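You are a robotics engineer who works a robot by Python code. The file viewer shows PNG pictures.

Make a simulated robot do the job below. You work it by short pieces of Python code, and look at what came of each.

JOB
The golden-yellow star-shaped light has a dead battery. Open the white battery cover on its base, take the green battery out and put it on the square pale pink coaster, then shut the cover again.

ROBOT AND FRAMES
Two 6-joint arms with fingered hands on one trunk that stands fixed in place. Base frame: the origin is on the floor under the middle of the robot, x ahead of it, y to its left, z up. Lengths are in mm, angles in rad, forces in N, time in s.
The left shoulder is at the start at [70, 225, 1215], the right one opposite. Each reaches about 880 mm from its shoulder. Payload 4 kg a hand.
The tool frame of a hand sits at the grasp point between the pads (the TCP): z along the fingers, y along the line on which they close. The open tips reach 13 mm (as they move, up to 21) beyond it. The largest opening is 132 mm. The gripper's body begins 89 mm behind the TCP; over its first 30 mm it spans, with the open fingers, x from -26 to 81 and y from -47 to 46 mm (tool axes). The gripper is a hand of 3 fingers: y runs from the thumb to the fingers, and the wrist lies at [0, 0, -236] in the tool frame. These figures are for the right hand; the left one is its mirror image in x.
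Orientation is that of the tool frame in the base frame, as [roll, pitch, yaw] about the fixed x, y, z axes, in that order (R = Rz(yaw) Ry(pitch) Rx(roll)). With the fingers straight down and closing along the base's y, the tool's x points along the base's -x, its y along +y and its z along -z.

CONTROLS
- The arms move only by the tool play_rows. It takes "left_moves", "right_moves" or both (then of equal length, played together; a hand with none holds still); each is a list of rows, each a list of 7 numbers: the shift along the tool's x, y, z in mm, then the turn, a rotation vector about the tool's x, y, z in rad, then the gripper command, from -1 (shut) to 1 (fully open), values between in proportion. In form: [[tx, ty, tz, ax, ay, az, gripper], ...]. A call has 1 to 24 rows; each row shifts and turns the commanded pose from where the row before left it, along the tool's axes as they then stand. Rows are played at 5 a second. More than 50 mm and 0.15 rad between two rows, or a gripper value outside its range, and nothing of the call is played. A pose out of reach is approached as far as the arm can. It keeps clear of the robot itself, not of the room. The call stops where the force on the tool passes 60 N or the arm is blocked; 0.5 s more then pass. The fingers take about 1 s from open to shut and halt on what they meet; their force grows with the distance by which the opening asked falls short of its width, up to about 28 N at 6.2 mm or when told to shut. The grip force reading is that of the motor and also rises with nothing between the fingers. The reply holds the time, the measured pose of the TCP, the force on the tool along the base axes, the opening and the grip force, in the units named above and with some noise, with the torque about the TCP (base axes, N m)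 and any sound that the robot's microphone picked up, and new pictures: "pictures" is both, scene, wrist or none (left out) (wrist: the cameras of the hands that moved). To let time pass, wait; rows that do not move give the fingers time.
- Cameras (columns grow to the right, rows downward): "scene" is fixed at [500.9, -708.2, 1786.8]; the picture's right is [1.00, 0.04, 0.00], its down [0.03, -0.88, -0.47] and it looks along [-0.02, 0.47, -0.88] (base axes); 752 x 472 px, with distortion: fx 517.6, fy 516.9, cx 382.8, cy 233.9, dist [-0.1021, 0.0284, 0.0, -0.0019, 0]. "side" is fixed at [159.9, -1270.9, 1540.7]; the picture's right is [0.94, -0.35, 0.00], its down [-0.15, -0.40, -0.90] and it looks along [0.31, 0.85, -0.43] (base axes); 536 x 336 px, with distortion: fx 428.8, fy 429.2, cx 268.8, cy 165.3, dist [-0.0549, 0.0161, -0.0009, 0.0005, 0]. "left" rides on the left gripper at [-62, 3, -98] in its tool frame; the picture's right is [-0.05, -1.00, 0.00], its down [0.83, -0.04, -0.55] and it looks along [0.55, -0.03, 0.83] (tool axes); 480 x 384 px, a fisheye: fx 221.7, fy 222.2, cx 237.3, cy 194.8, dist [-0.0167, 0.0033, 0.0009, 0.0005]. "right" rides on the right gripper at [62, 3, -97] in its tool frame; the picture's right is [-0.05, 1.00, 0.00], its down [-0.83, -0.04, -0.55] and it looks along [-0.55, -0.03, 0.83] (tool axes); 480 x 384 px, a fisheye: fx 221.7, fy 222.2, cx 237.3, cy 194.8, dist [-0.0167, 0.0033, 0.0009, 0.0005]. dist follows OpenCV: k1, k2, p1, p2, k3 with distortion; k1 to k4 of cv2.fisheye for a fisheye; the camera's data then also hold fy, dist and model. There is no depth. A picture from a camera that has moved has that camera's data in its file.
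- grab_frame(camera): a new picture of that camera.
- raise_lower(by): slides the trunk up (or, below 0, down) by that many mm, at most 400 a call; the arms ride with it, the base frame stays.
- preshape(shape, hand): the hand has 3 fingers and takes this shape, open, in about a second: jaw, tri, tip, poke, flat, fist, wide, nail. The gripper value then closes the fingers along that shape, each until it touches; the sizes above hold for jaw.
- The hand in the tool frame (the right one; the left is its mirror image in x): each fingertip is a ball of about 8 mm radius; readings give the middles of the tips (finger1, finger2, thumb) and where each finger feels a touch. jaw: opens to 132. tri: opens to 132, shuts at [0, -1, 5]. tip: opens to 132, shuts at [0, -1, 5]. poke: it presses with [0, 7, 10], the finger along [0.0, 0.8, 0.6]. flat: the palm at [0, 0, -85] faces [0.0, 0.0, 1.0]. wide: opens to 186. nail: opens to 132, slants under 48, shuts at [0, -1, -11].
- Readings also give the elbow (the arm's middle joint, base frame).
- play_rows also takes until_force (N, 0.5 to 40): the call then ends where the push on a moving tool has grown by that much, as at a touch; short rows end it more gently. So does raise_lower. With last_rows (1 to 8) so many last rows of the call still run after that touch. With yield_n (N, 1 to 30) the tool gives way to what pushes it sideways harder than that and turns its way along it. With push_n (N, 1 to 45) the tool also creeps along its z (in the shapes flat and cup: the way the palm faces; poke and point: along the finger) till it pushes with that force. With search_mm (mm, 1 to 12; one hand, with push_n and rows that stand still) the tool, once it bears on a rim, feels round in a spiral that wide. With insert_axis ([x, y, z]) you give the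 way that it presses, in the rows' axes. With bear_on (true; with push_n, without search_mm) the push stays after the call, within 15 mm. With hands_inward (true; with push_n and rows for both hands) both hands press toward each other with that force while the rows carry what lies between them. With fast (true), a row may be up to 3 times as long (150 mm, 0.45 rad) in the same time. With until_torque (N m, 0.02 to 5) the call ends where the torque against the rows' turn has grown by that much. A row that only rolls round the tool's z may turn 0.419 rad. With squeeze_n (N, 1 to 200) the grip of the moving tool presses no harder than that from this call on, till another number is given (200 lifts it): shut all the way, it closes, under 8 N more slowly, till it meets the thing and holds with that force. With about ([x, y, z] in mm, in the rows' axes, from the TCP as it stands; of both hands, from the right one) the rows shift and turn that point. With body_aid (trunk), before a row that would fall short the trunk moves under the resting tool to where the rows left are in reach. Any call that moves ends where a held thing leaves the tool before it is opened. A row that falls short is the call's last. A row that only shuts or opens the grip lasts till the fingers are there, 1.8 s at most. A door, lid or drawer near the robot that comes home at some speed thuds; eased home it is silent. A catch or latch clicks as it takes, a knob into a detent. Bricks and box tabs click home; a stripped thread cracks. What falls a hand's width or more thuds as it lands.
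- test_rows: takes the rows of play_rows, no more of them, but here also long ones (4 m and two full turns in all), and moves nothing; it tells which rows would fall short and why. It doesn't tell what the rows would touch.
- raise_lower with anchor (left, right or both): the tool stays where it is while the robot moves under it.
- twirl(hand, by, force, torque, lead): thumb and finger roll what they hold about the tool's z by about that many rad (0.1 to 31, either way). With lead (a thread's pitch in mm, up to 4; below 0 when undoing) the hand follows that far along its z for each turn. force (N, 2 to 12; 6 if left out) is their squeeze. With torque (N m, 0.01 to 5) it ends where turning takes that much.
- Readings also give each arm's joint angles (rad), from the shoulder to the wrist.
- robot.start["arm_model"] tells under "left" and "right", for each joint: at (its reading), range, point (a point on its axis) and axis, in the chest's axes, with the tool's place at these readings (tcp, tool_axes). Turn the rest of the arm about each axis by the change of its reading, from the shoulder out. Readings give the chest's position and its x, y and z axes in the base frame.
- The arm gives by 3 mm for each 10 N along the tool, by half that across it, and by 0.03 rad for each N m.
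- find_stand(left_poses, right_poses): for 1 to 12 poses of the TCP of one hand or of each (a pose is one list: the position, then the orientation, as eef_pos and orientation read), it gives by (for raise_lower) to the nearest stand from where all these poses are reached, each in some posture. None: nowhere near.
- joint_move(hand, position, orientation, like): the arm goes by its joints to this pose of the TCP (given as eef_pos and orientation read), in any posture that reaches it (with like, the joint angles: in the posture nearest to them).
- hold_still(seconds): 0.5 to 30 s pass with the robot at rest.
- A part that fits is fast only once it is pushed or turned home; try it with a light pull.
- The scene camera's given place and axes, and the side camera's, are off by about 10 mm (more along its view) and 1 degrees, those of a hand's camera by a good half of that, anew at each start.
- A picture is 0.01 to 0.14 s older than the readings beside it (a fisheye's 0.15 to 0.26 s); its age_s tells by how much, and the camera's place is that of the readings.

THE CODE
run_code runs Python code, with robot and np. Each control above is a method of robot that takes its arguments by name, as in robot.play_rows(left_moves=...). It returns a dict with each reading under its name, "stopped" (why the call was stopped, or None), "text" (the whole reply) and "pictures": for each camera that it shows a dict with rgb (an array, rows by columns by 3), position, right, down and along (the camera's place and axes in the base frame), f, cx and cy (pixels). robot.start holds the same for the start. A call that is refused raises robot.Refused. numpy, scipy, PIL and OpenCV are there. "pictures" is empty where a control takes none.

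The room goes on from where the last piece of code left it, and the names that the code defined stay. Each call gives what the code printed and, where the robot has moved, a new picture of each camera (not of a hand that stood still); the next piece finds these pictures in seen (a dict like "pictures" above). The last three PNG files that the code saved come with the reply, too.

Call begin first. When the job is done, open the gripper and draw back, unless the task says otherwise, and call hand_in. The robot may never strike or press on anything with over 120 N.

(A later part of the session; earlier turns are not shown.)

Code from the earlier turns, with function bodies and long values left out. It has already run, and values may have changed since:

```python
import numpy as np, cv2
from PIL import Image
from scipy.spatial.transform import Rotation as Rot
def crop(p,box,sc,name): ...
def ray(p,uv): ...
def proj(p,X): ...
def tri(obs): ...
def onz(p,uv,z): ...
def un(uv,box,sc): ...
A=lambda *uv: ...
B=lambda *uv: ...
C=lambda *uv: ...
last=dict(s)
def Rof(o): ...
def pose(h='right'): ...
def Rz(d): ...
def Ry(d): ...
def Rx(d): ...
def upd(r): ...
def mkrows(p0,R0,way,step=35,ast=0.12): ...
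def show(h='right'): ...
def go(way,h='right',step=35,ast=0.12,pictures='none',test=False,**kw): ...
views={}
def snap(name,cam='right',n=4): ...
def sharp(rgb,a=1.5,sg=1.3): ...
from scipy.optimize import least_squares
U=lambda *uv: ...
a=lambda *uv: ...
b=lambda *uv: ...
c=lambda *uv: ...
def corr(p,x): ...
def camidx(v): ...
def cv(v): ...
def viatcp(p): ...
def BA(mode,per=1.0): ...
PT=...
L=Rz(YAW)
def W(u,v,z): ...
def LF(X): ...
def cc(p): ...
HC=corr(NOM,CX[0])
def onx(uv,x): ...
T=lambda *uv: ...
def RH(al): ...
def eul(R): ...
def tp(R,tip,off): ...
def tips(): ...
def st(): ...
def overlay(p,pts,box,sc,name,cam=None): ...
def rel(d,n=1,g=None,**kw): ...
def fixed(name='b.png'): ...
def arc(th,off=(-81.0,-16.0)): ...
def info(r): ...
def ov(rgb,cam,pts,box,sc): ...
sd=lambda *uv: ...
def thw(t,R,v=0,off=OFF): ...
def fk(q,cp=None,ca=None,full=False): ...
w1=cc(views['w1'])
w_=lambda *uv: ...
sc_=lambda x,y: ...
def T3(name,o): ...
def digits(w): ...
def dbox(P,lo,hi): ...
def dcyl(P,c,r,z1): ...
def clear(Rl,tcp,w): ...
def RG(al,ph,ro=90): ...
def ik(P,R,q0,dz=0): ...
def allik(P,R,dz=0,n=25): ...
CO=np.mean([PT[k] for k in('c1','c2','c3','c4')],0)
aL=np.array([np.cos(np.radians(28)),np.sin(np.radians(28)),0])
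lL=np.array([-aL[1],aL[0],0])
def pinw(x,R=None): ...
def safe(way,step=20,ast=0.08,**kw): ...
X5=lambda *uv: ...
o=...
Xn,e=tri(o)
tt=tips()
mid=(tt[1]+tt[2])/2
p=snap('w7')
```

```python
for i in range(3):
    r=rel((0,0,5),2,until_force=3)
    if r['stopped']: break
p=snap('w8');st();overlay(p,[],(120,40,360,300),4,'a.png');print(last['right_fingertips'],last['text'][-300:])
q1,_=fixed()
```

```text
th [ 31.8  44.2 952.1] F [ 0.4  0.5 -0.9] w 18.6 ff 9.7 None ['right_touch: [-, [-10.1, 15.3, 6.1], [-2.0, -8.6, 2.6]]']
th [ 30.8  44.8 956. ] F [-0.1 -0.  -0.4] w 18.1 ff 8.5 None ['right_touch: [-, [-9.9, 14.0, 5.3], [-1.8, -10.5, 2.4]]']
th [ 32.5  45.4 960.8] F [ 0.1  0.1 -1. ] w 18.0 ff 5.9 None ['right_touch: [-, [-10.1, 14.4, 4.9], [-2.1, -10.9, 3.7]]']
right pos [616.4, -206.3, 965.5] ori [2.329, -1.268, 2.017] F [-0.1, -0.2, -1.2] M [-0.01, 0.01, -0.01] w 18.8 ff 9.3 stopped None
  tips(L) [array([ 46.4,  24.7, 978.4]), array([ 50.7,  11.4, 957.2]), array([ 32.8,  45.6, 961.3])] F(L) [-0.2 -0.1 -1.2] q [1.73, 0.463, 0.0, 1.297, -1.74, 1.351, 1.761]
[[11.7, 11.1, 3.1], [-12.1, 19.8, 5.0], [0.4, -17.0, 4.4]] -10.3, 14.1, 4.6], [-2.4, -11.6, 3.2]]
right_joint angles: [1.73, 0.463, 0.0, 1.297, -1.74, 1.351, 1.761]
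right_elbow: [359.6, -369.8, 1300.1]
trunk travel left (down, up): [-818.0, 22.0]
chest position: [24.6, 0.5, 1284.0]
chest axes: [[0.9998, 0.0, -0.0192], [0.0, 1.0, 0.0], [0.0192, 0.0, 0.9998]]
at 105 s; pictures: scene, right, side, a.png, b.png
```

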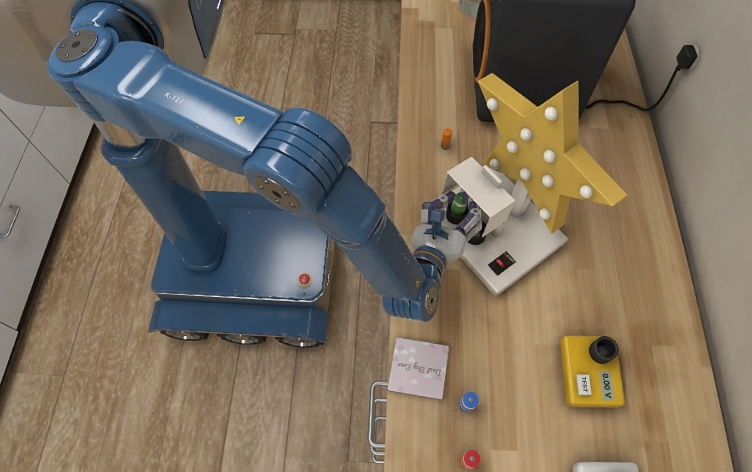

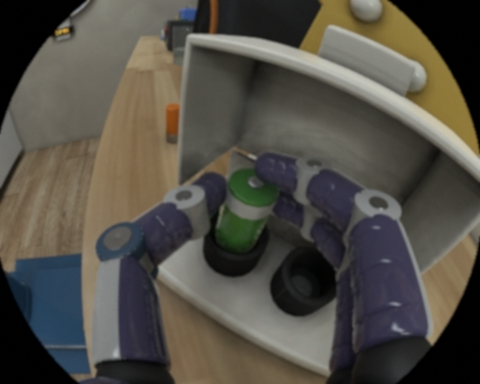

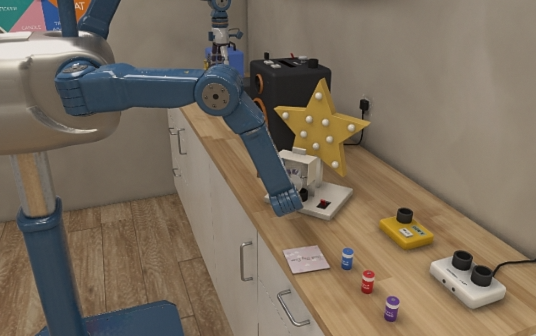

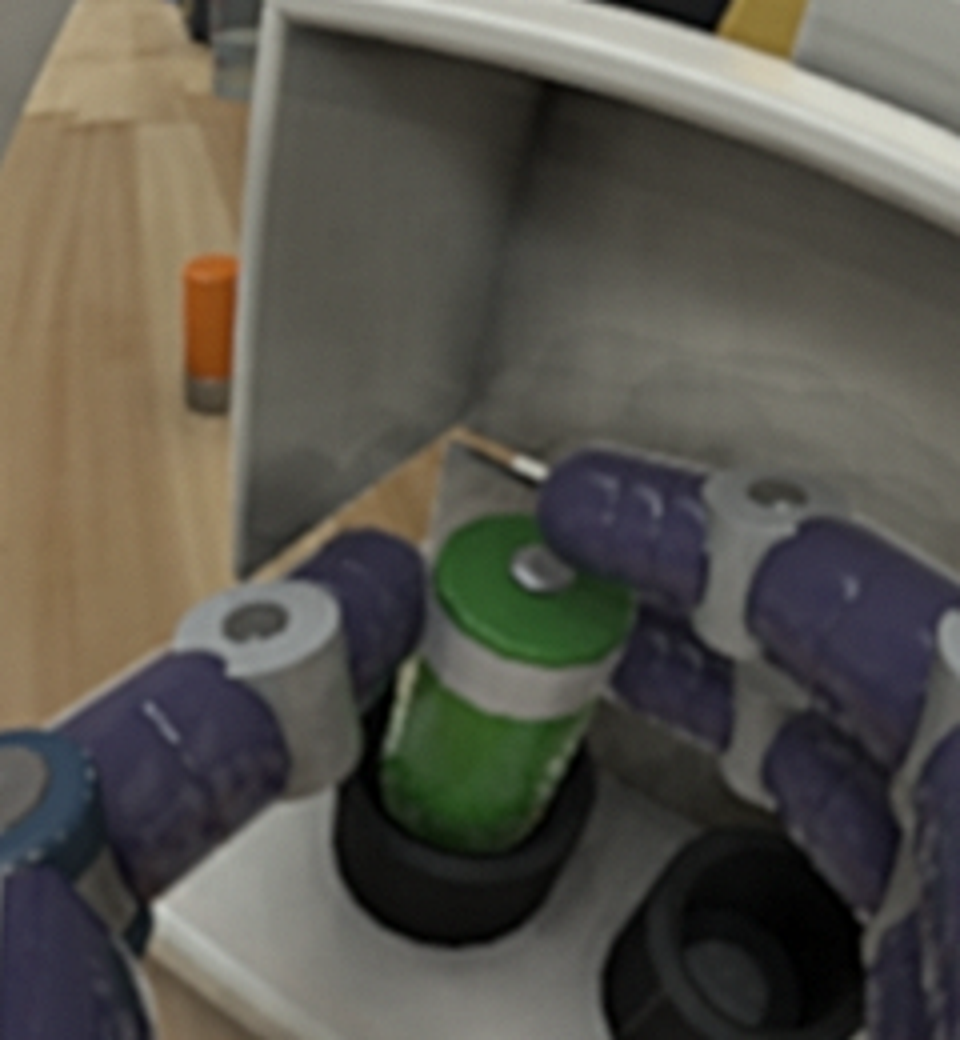

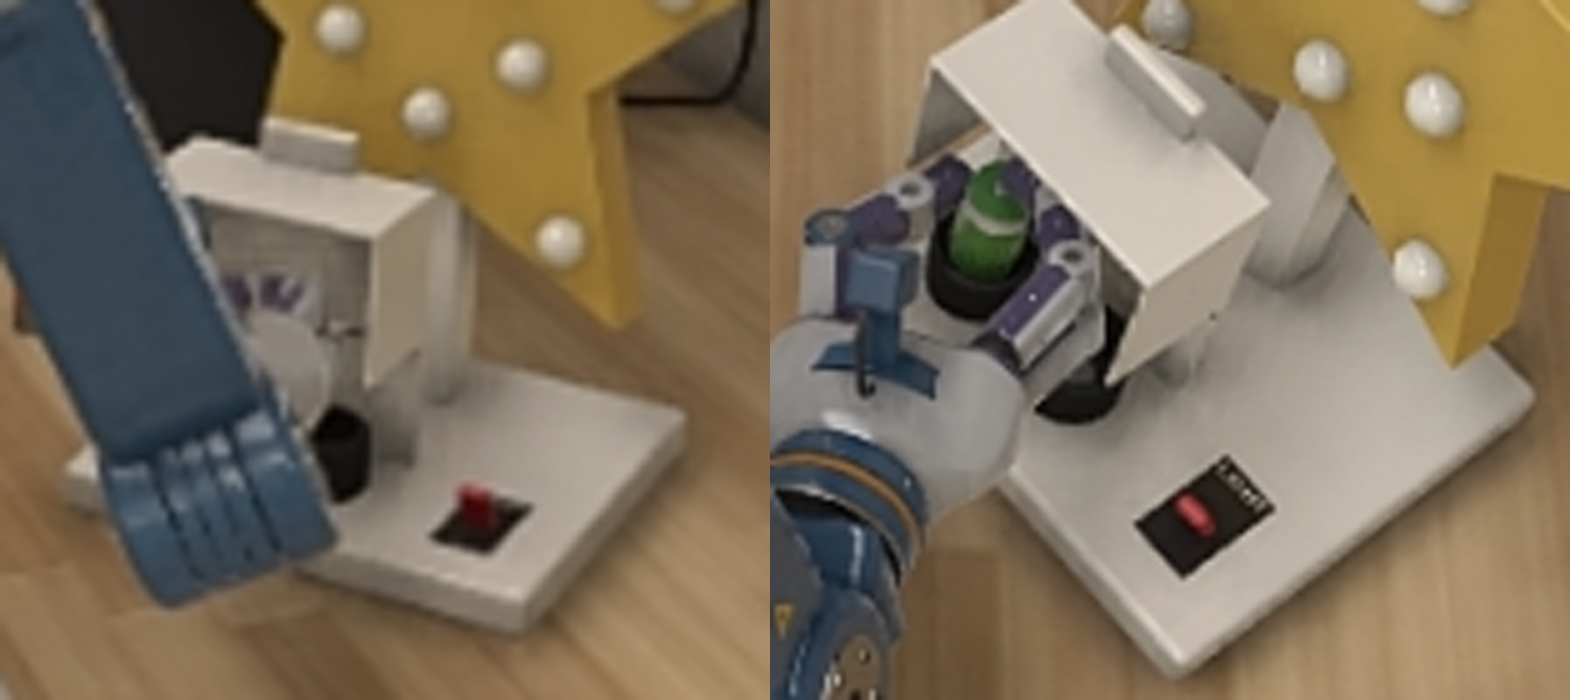

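```python
t,R=pose();print({k:round(float(v),1) for k,v in clear(L.T@R,LF(t)+[-1,0,15],20).items()})
for i in range(3):
    r=rel((-0.4,0,5),2,until_force=3)
    if r['stopped']: break
p=snap('w9');st();overlay(p,[],(120,60,360,320),4,'a.png');print(last['right_fingertips'])
q1,_=fixed()
```

```text
{'left': -0.1, 'right': 5.9, 'top': 3.4, 'back': 11.1, 'w1': 33.8, 'w2': 36.6}
th [ 31.8  45.  967.3] F [-0.4  0.2 -0.9] w 17.6 ff 5.8 None ['right_touch: [-, [-10.3, 13.9, 5.3], [-1.8, -11.3, 3.8]]']
th [ 31.6  45.8 972.6] F [ 0.2 -0.1 -0.1] w 17.6 ff 6.2 None ['right_touch: [-, [-10.2, 14.5, 4.8], [-2.3, -11.3, 4.7]]']
th [ 30.3  46.8 974.5] F [-0.3 -0.4  0.3] w 18.4 ff 4.2 None ['right_touch: [-, [-9.7, 12.8, 3.6], [-2.3, -12.2, 4.1]]']
right pos [614.7, -207.0, 979.5] ori [2.329, -1.267, 2.019] F [-0.4, 0.2, 0.0] M [0.02, -0.03, -0.01] w 17.6 ff 7.3 stopped None
  tips(L) [array([ 44.6,  26.6, 993.4]), array([ 50.3,  11.9, 970.9]), array([ 30.7,  45.2, 975.3])] F(L) [-0.2  0.4  0. ] q [1.784, 0.482, 0.0, 1.342, -1.766, 1.332, 1.766]
[[13.0, 10.1, 3.4], [-12.3, 20.4, 6.2], [0.1, -16.3, 3.7]]
at 109 s; pictures: scene, right, side, a.png, b.png
```

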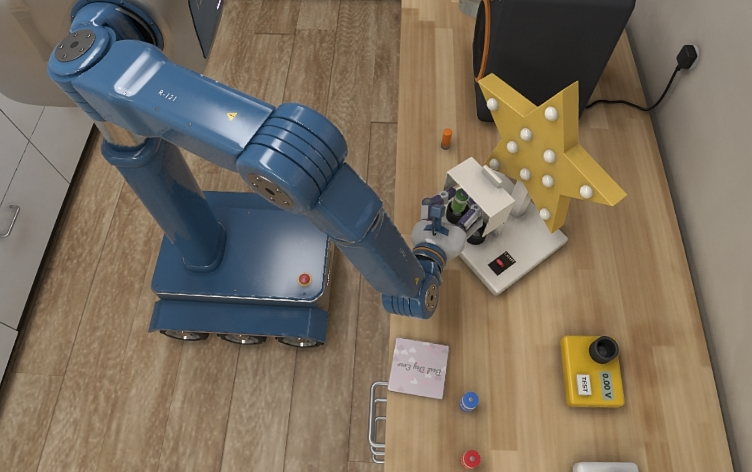

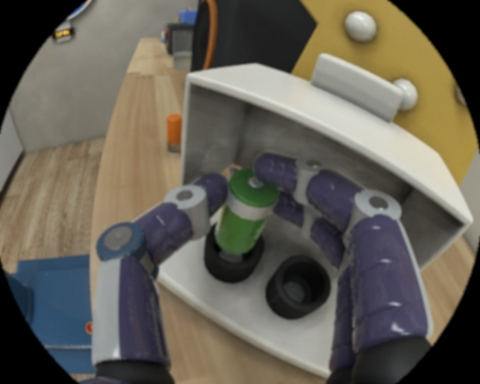

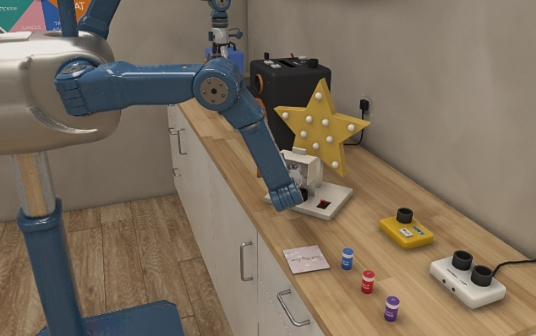

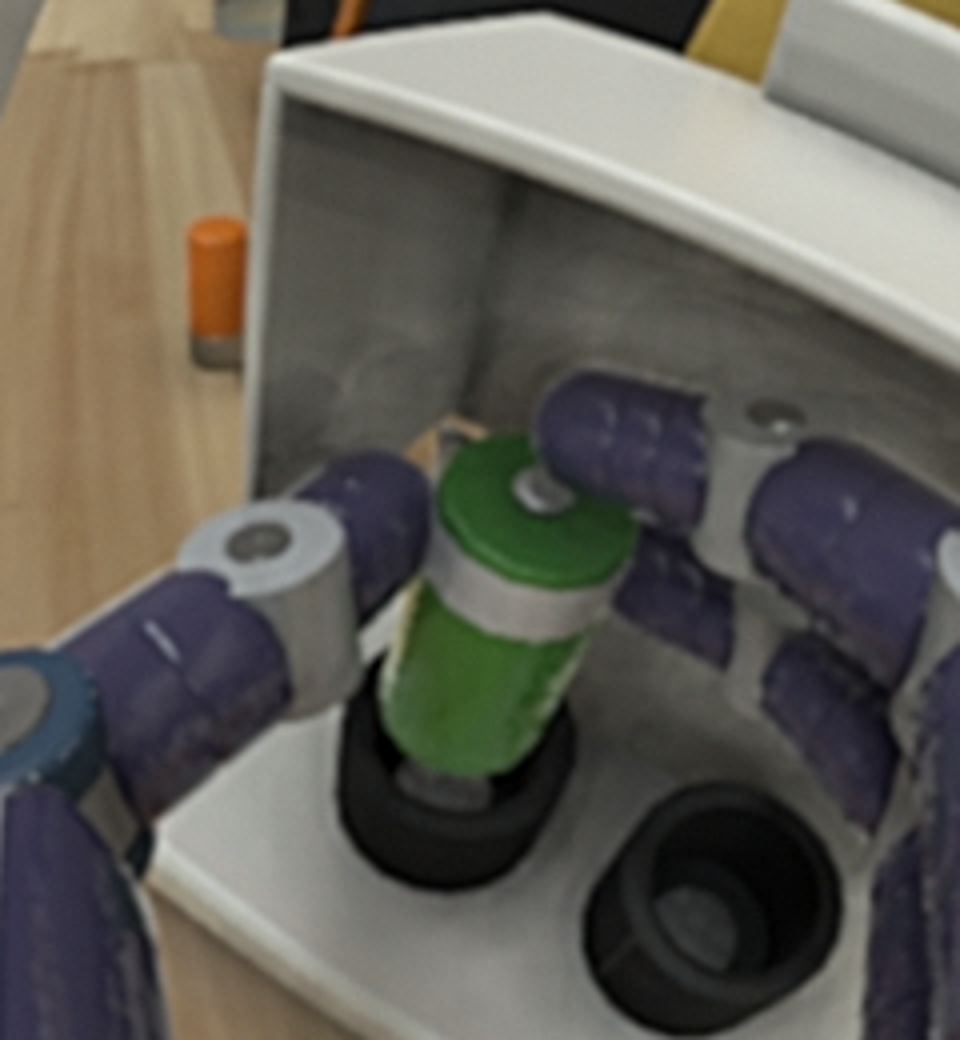

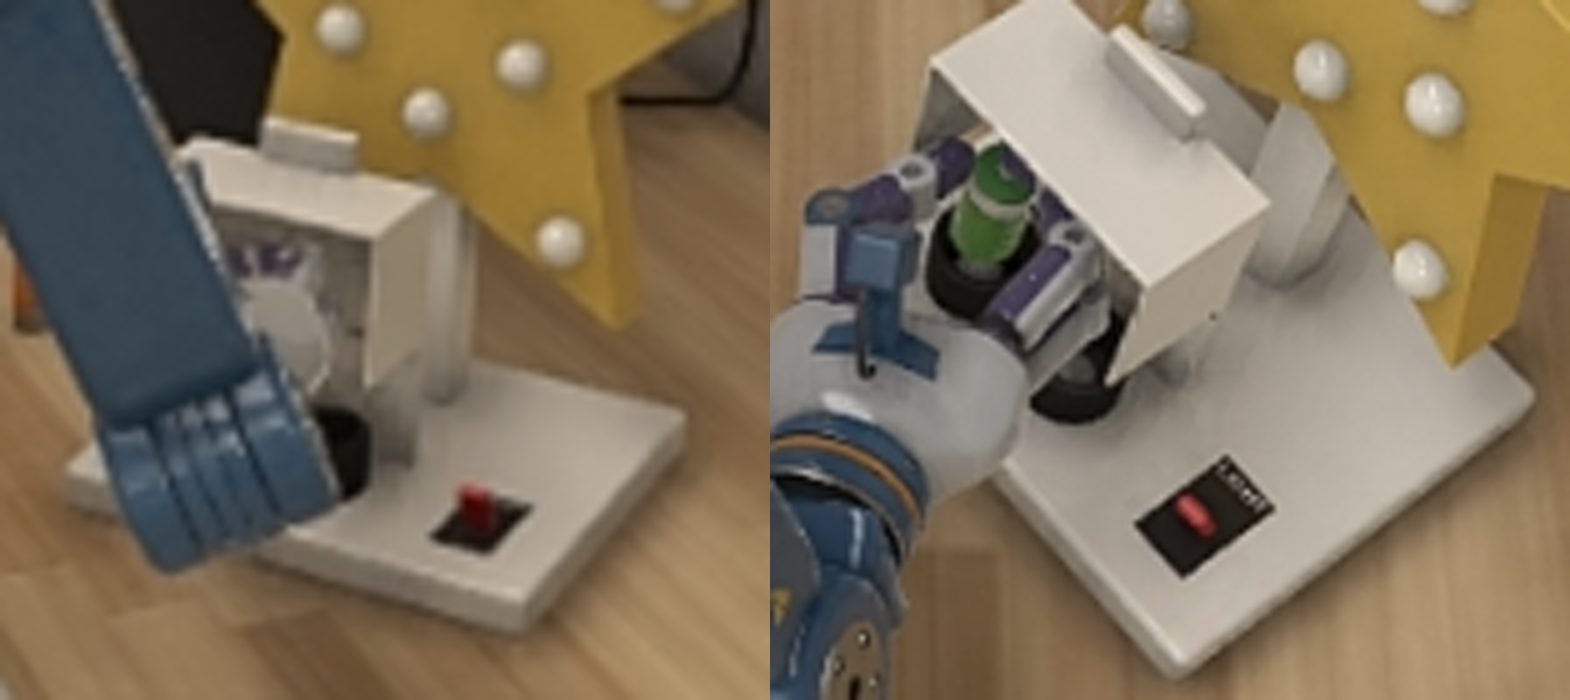

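```python
r=rel(-4*aL+[0,0,2.5],2,until_force=2.5)
if not r['stopped']: r=rel(-16*aL+[-3,0,2],5,until_force=2.5)
if not r['stopped']: r=rel(-60*aL+[-15,0,8],10,until_force=3)
p=snap('w10');st();overlay(p,[],(120,60,360,320),4,'a.png');print(last['right_fingertips'])
q1,_=fixed()
```

```text
th [ 26.4  45.9 977.8] F [-0.2 -1.5 -0.7] w 17.3 ff 5.3 None ['right_touch: [-, [-9.2, 13.4, 6.1], [-2.3, -10.9, 4.2]]']
th [ 10.3  39.2 981.3] F [-0.3  0.5 -0.6] w 17.0 ff 5.2 None ['right_touch: [-, [-10.5, 14.1, 5.4], [-1.7, -10.9, 5.0]]']
th [-55.7  10.4 990.7] F [-0.1 -0.9  0.3] w 17.0 ff 4.0 None ['right_touch: [-, [-9.8, 12.5, 5.3], [-2.5, -10.8, 3.8]]']
right pos [571.2, -290.4, 995.3] ori [2.324, -1.267, 2.023] F [0.3, -0.8, -1.0] M [0.0, 0.01, 0.0] w 15.9 ff 1.0 stopped None
  tips(L) [array([ -38.9,  -12.7, 1008.6]), array([-36.5, -23.6, 987. ]), array([-55.7,  10.6, 990.5])] F(L) [-0.3 -0.8 -1. ] q [1.852, 0.73, 0.0, 1.353, -2.026, 1.365, 1.805]
[[11.8, 14.2, 5.0], [-11.8, 19.8, 6.5], [0.1, -17.7, 4.9]]
at 115 s; pictures: scene, right, side, a.png, b.png
```

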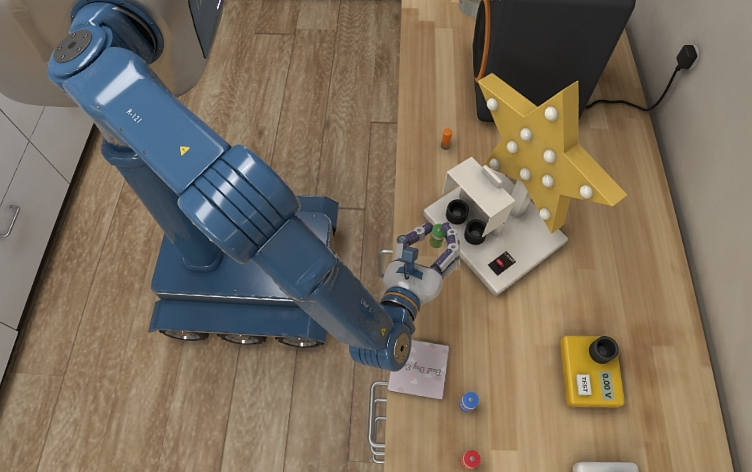

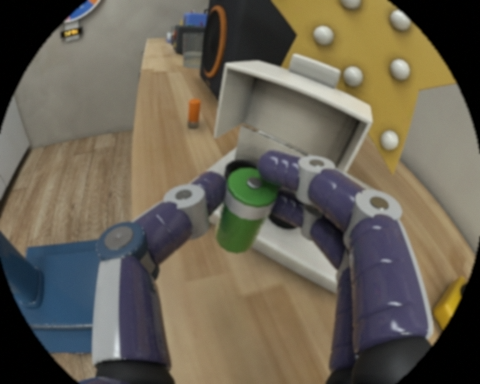

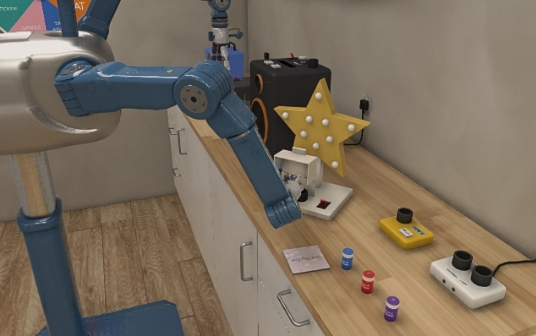

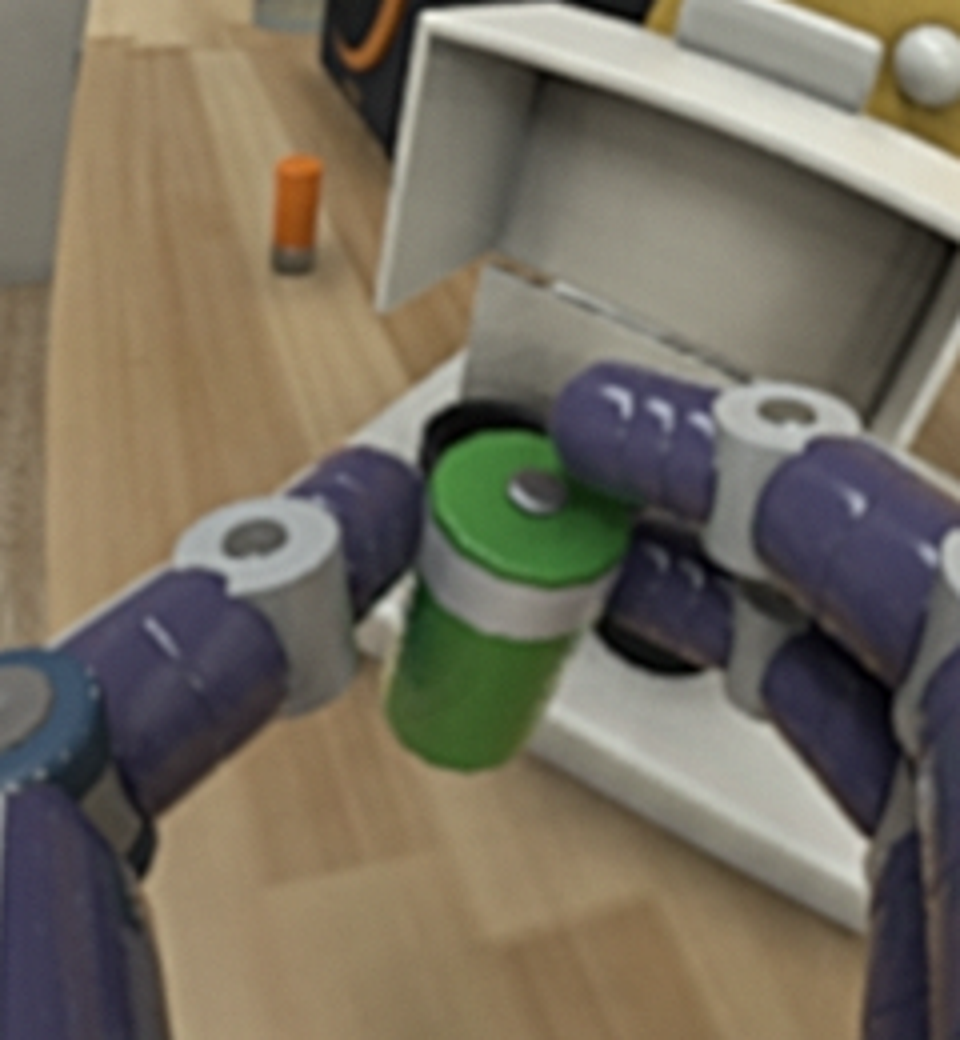

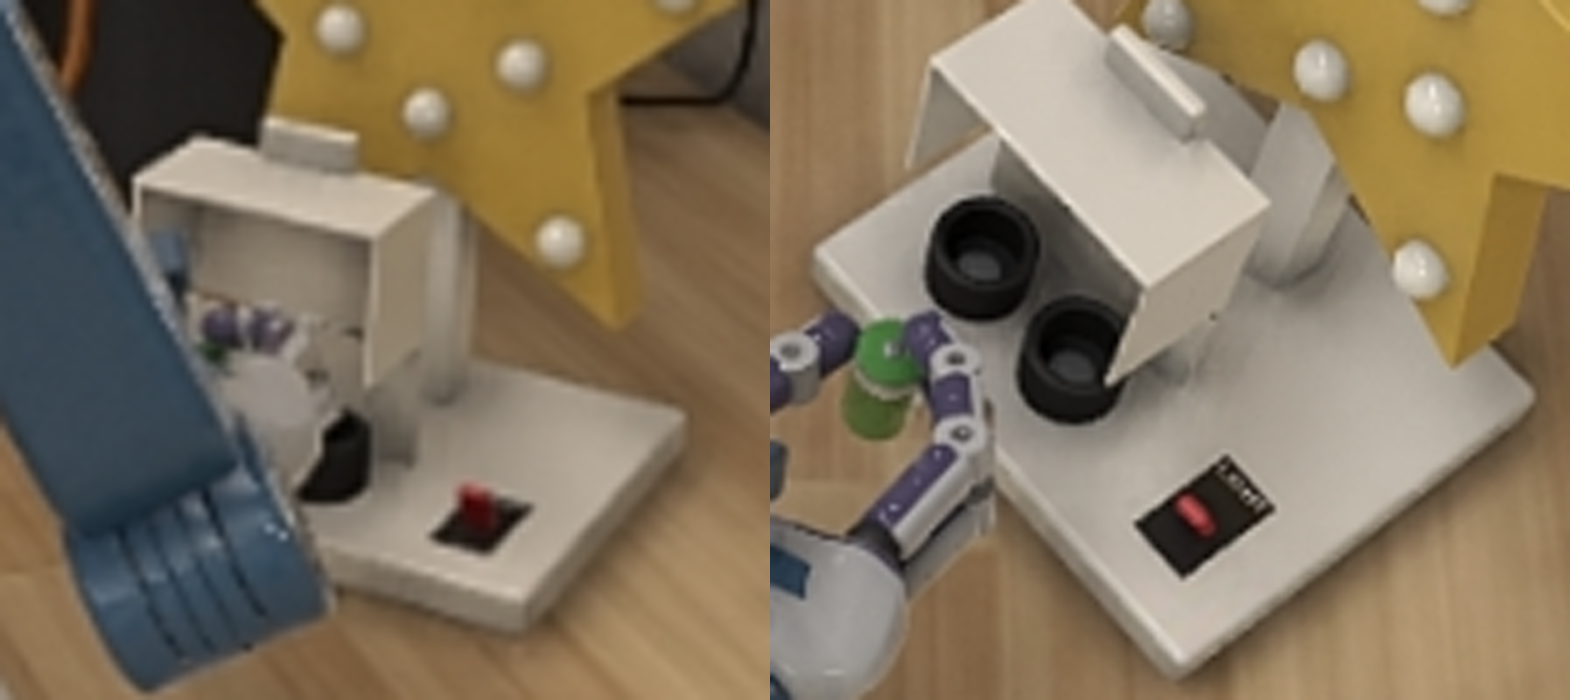

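```python
G=-0.92
r=rel((0,0,0),3,squeeze_n=10);print(last['right_fingertips'])
p=snap('w11',n=2);st();overlay(p,[],(120,60,360,320),4,'a.png');print(last['right_fingertips'])
```

```text
th [-55.3   8.9 990.6] F [-0.1  0.1 -0.1] w 15.3 ff 10.0 None ['right_mean force: [-0.25, -0.01, -0.68]', 'right_touch: [-, [-9.4, 14.9, 6.3], [-1.9, -8.8, 3.4]]']
[[12.4, 8.5, 3.1], [-11.8, 19.8, 6.5], [-0.2, -16.1, 4.3]]
right pos [571.3, -290.3, 995.2] ori [2.324, -1.267, 2.023] F [0.9, -0.4, -0.7] M [0.01, 0.01, -0.02] w 15.3 ff 9.8 stopped None
  tips(L) [array([ -43.2,   -8.6, 1008.3]), array([-36.4, -23.6, 986.9]), array([-55.3,   8.9, 990.6])] F(L) [ 0.4 -0.9 -0.7] q [1.852, 0.73, 0.0, 1.353, -2.026, 1.365, 1.805]
[[12.4, 8.5, 3.1], [-11.8, 19.8, 6.5], [-0.2, -16.1, 4.3]]
at 116 s; pictures: scene, side, a.png
```

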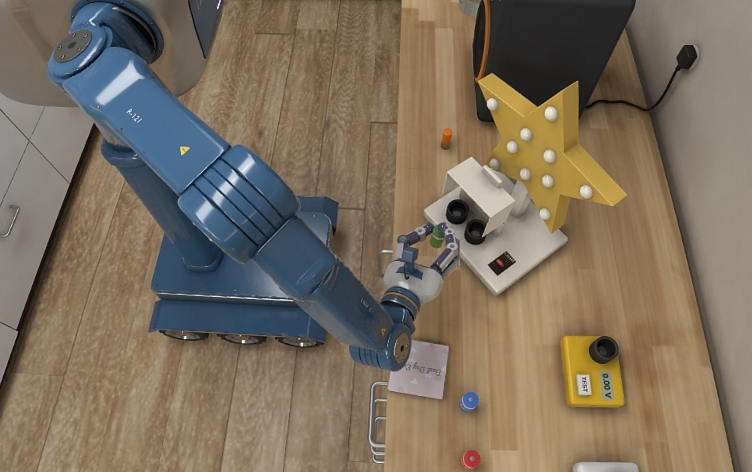

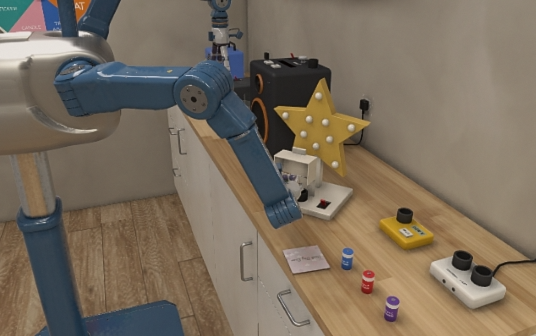

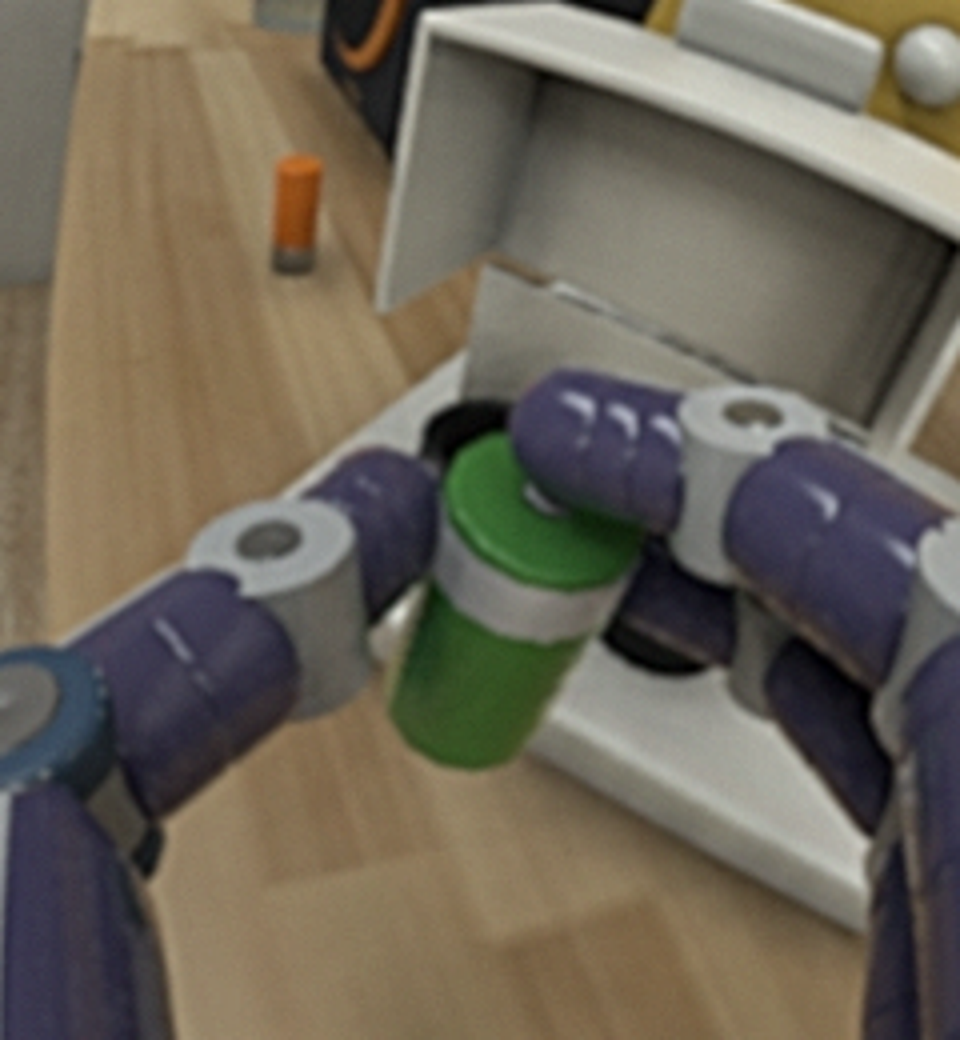

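```python
def cylpts(c,ax,r=13,h=48.5):
    ax=ax/np.linalg.norm(ax);e1=np.cross(ax,[0,0,1.]);e1/=np.linalg.norm(e1);e2=np.cross(ax,e1)
    an=np.linspace(0,2*np.pi,90)[:,None];ring=r*(np.cos(an)*e1+np.sin(an)*e2)
    return c+ring,c-ax*h+ring
def fitbat(top,sil,cam=None):
    cam=HC if cam is None else cam
    def f(x):
        c=x[:3];ax=np.array([1,x[3],x[4]]);Tp,Bt=cylpts(c,ax);tp_=proj(cam,Tp).astype(np.float32);al=np.vstack([tp_,proj(cam,Bt),proj(cam,(Tp+Bt)/2)]).astype(np.float32);hull=cv2.convexHull(al)
        return np.array([cv2.pointPolygonTest(tp_.reshape(-1,1,2),tuple(map(float,q)),True) for q in top]+[cv2.pointPolygonTest(hull,tuple(map(float,q)),True) for q in sil])
    so=least_squares(f,[4,4,3,.25,-.2],diff_step=1e-2);x=so.x;ax=np.array([1,x[3],x[4]]);print('res',so.fun.round(1));return x[:3],ax/np.linalg.norm(ax)
Y=lambda *uv:un(uv,(120,60),4)
bc,bax=fitbat([Y(443,488),Y(462,448),Y(495,433),Y(470,550),Y(520,582),Y(570,590),Y(620,574),Y(642,545)],[Y(392,700),Y(407,640),Y(425,580),Y(400,735),Y(435,764),Y(475,771),Y(515,755),Y(545,710),Y(585,645),Y(620,595)])
t,R=pose();print(bc,bax,'world axis (L)',L.T@R@bax,'tilt',np.degrees(np.arccos((R@bax)[2])),'bottom z',(t+R@(bc-48.5*bax))[2], 'along,left',(L.T@R@bax)@aL,(L.T@R@bax)@lL)
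Tp,Bt=cylpts(bc,bax);overlay(views['w11'],list(Tp[::4])+list(Bt[::4]),(120,60,360,320),4,'a.png',cam=HC)
```

```text
res [-0.2 -0.7 -0.6 -0.2 -0.3 -0.   0.3  0.   0.6  1.2  1.7 -0.8 -0.8 -0.3  0.7  1.3  0.6 -0.9]
[1.30965645 4.66026824 1.80104653] [ 0.92625334  0.26259239 -0.2703701 ] world axis (L) [-0.03678171 -0.07555729  0.99646284] tilt 4.820507763981822 bottom z 948.7697205370142 along,left -0.0679483248717941 -0.04944516285469749
at 116 s; pictures: a.png
```

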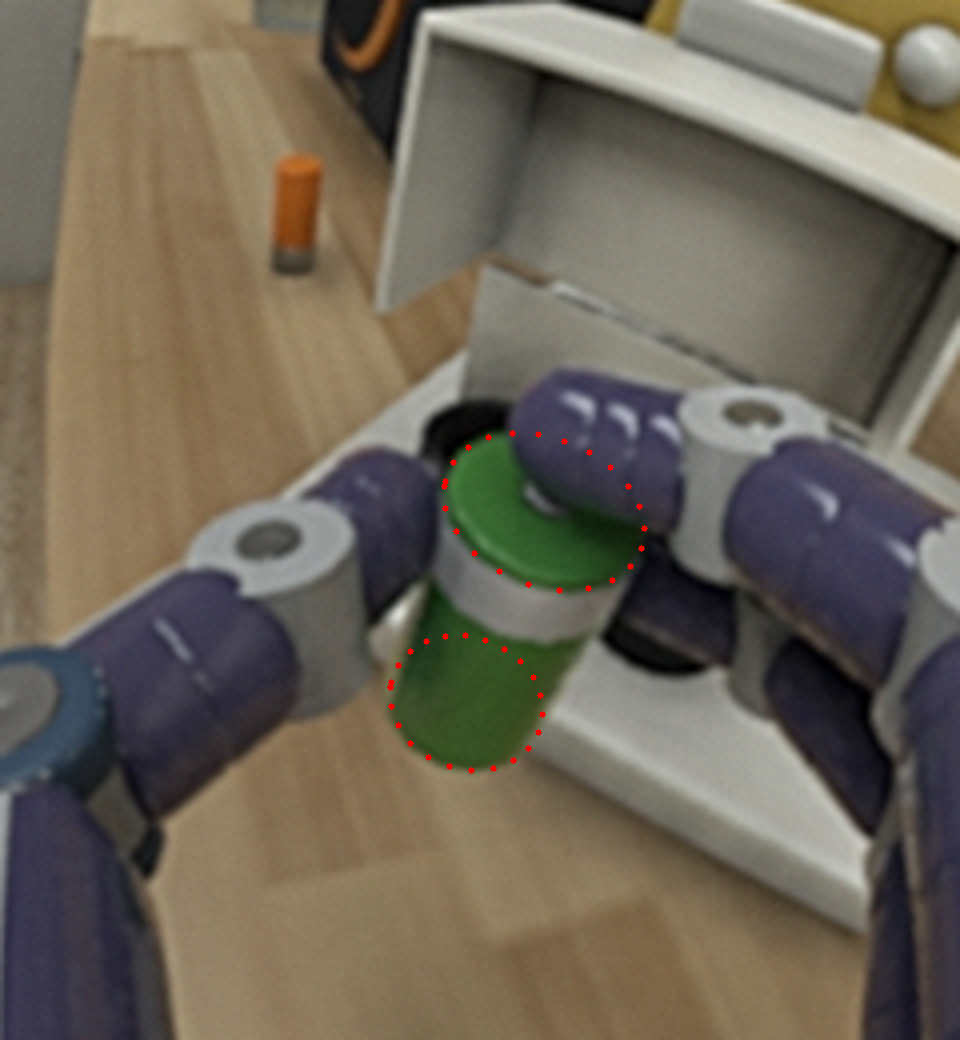

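```python
t,R=pose();wa=R@bax;rv=np.cross(wa,[0,0,1.]);Rc=Rot.from_rotvec(rv*0.8).as_matrix()
FOOT=bc-48.5*bax
Ra=Rz(-15)@Rc@R;RP=Rz(-38)@Rc@R
way=[(tp(Ra,[558,-390,945],FOOT),Ra,G),(tp(RP,[CO[0],CO[1],CO[2]+38],FOOT),RP,G)]
r=safe(way,step=10,ast=0.04)
if r: info(r)
p=snap('x1',n=3);st();overlay(p,[PT[k] for k in('c1','c2','c3','c4')]+[CO],(60,60,420,384),3,'a.png');print(last['right_fingertips'])
```

```text
right pos [546.2, -501.4, 968.8] ori [2.333, -1.205, 1.353] F [0.1, 0.5, -0.5] M [0.01, 0.01, 0.0] w 16.0 ff 10.5 stopped None
   th [-199.6 -137.4  963.6] F [ 0.4  0.3 -0.5] None ['right_touch: [-, [-10.2, 14.6, 4.6], [-2.3, -11.3, 4.0]]']
right pos [546.0, -501.2, 968.7] ori [2.333, -1.205, 1.353] F [-0.1, 1.5, -0.7] M [-0.02, -0.01, -0.01] w 16.0 ff 10.1 stopped None
  tips(L) [array([-199.9, -158.1,  981. ]), array([-207.1, -174.1,  961.8]), array([-199.6, -137.1,  963.5])] F(L) [ 0.9  1.2 -0.7] q [2.025, 1.269, 0.0, 1.401, -1.993, 1.014, 1.744]
[[11.8, 8.0, 3.1], [-11.7, 19.2, 3.8], [0.1, -16.7, 4.0]]
at 122 s; pictures: scene, right, side, a.png
```

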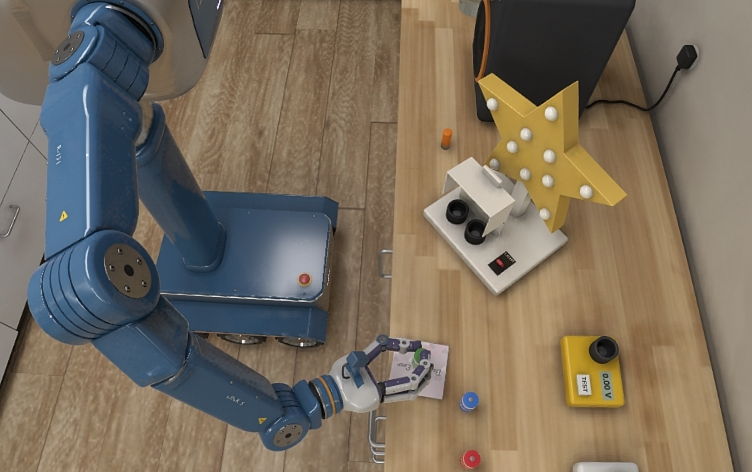

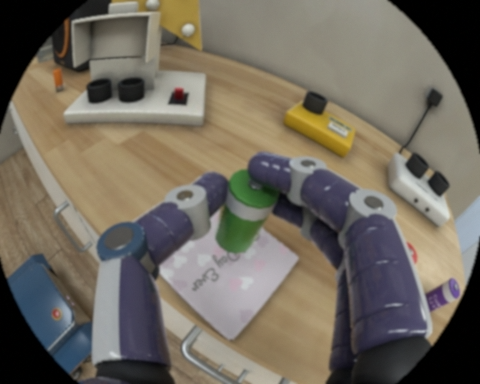

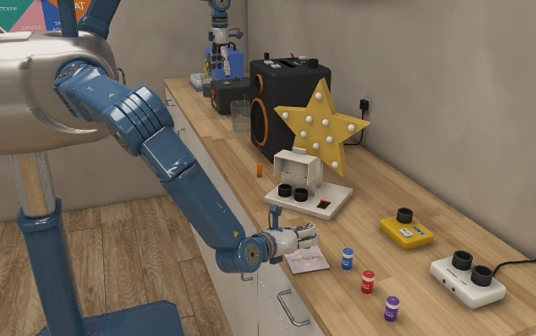

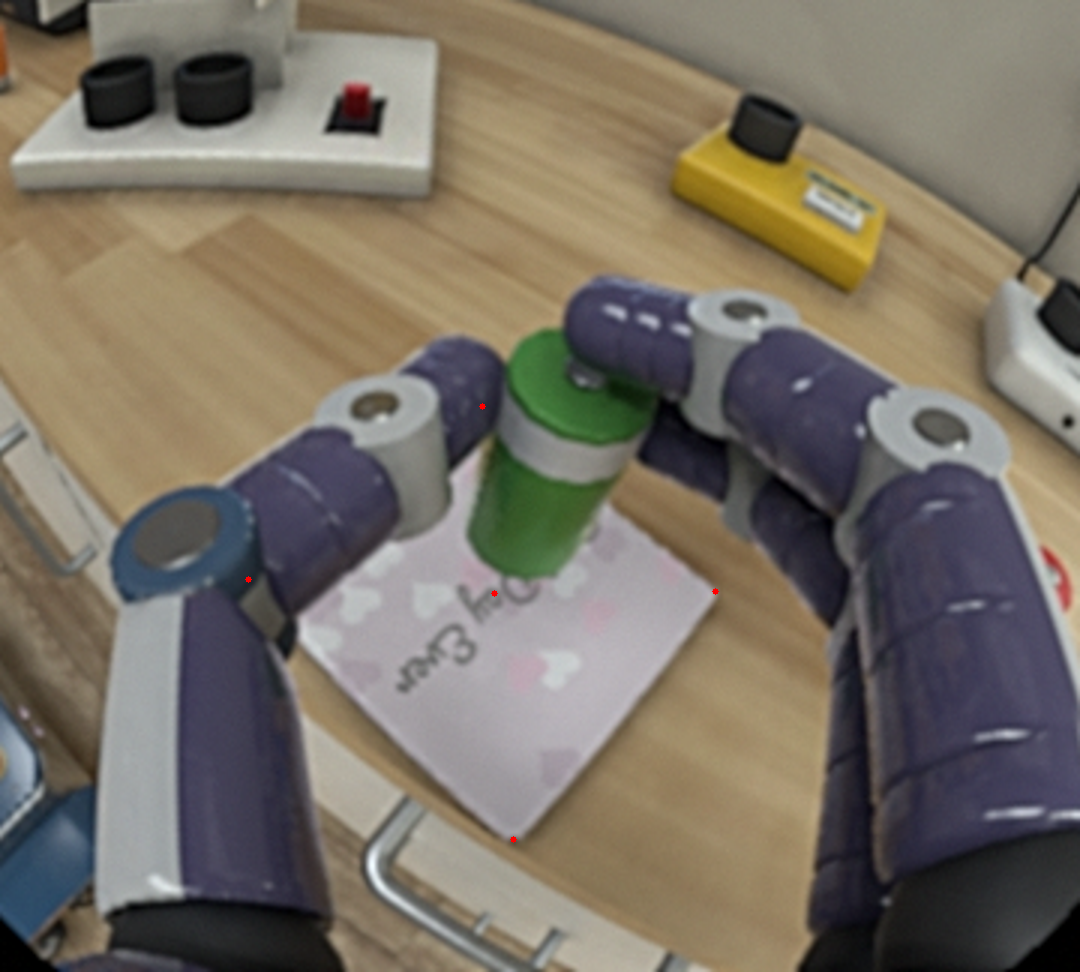

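```python
def foot():
    t,R=pose();return (t+R@FOOT).round(1)
print(foot())
r=rel((0,0,-(foot()[2]-CO[2]-10)),6,until_force=3);print(foot())
if not r['stopped']:
    r=rel((0,0,-16),16,until_force=2);print(foot())
r=upd(robot.hold_still(seconds=0.8));info(r);print(foot())
p=snap('x2',n=3);st();overlay(p,[PT[k] for k in('c1','c2','c3','c4')]+[CO],(120,60,360,320),4,'a.png');print(last['right_fingertips'])
def coast(name='b.png'):
    q=np.mean([robot.grab_frame(camera='side')['pictures']['side']['rgb'] for i in range(3)],0).astype(np.uint8)
    q2=np.mean([robot.grab_frame(camera='scene')['pictures']['scene']['rgb'] for i in range(3)],0).astype(np.uint8)
    i1=cv2.resize(q[200:300,260:370],None,fx=7,fy=7,interpolation=cv2.INTER_CUBIC);i2=cv2.resize(q2[300:440,340:500],None,fx=5,fy=5,interpolation=cv2.INTER_CUBIC)
    Image.fromarray(np.hstack([i1,i2])).save(name)
coast()
```

```text
[ 551.  -502.8  922.2]
th [-200.4 -136.1  934.3] F [ 0.1 -1.  -0.7] w 16.0 ff 10.2 None ['right_touch: [-, [-10.3, 13.9, 5.5], [-2.7, -11.0, 4.3]]']
[ 549.4 -502.8  893.1]
th [-200.7 -134.6  925.8] F [-0.2 -0.2  1.1] w 16.1 ff 10.4 stopped in row 13 (right hand): the force on the tool changed by as much as was asked; the commanded pose now lies on the row's line, as far along as the tool got ['right_touch: [-, [-10.0, 14.3, 4.7], [-2.0, -11.1, 3.4]]', "stopped in row 13 (right hand): the force on the tool changed by as much as was asked; the commanded pose now lies on the row's line, as far along as the tool got"]
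[ 548.2 -501.9  884.6]
   th [-201.  -134.7  925.9] F [1.1 0.2 0.6] None ['right_mean force: [0.05, -0.09, 0.71]', 'right_touch: [-, [-10.2, 14.5, 4.9], [-2.2, -11.2, 3.8]]']
[ 548.1 -502.1  884.7]
right pos [543.4, -500.2, 931.2] ori [2.346, -1.199, 1.336] F [-0.7, -0.1, 0.1] M [-0.04, -0.02, 0.0] w 16.1 ff 9.9 stopped None
  tips(L) [array([-201.2, -155.7,  943.5]), array([-208.7, -171.7,  924.3]), array([-201. , -134.7,  925.9])] F(L) [-0.6  0.4  0.1] q [1.758, 1.098, 0.0, 1.311, -1.737, 1.196, 1.665]
[[11.8, 8.0, 3.1], [-11.7, 19.2, 3.8], [0.1, -16.7, 4.0]]
at 128 s; pictures: scene, right, side, a.png, b.png
```

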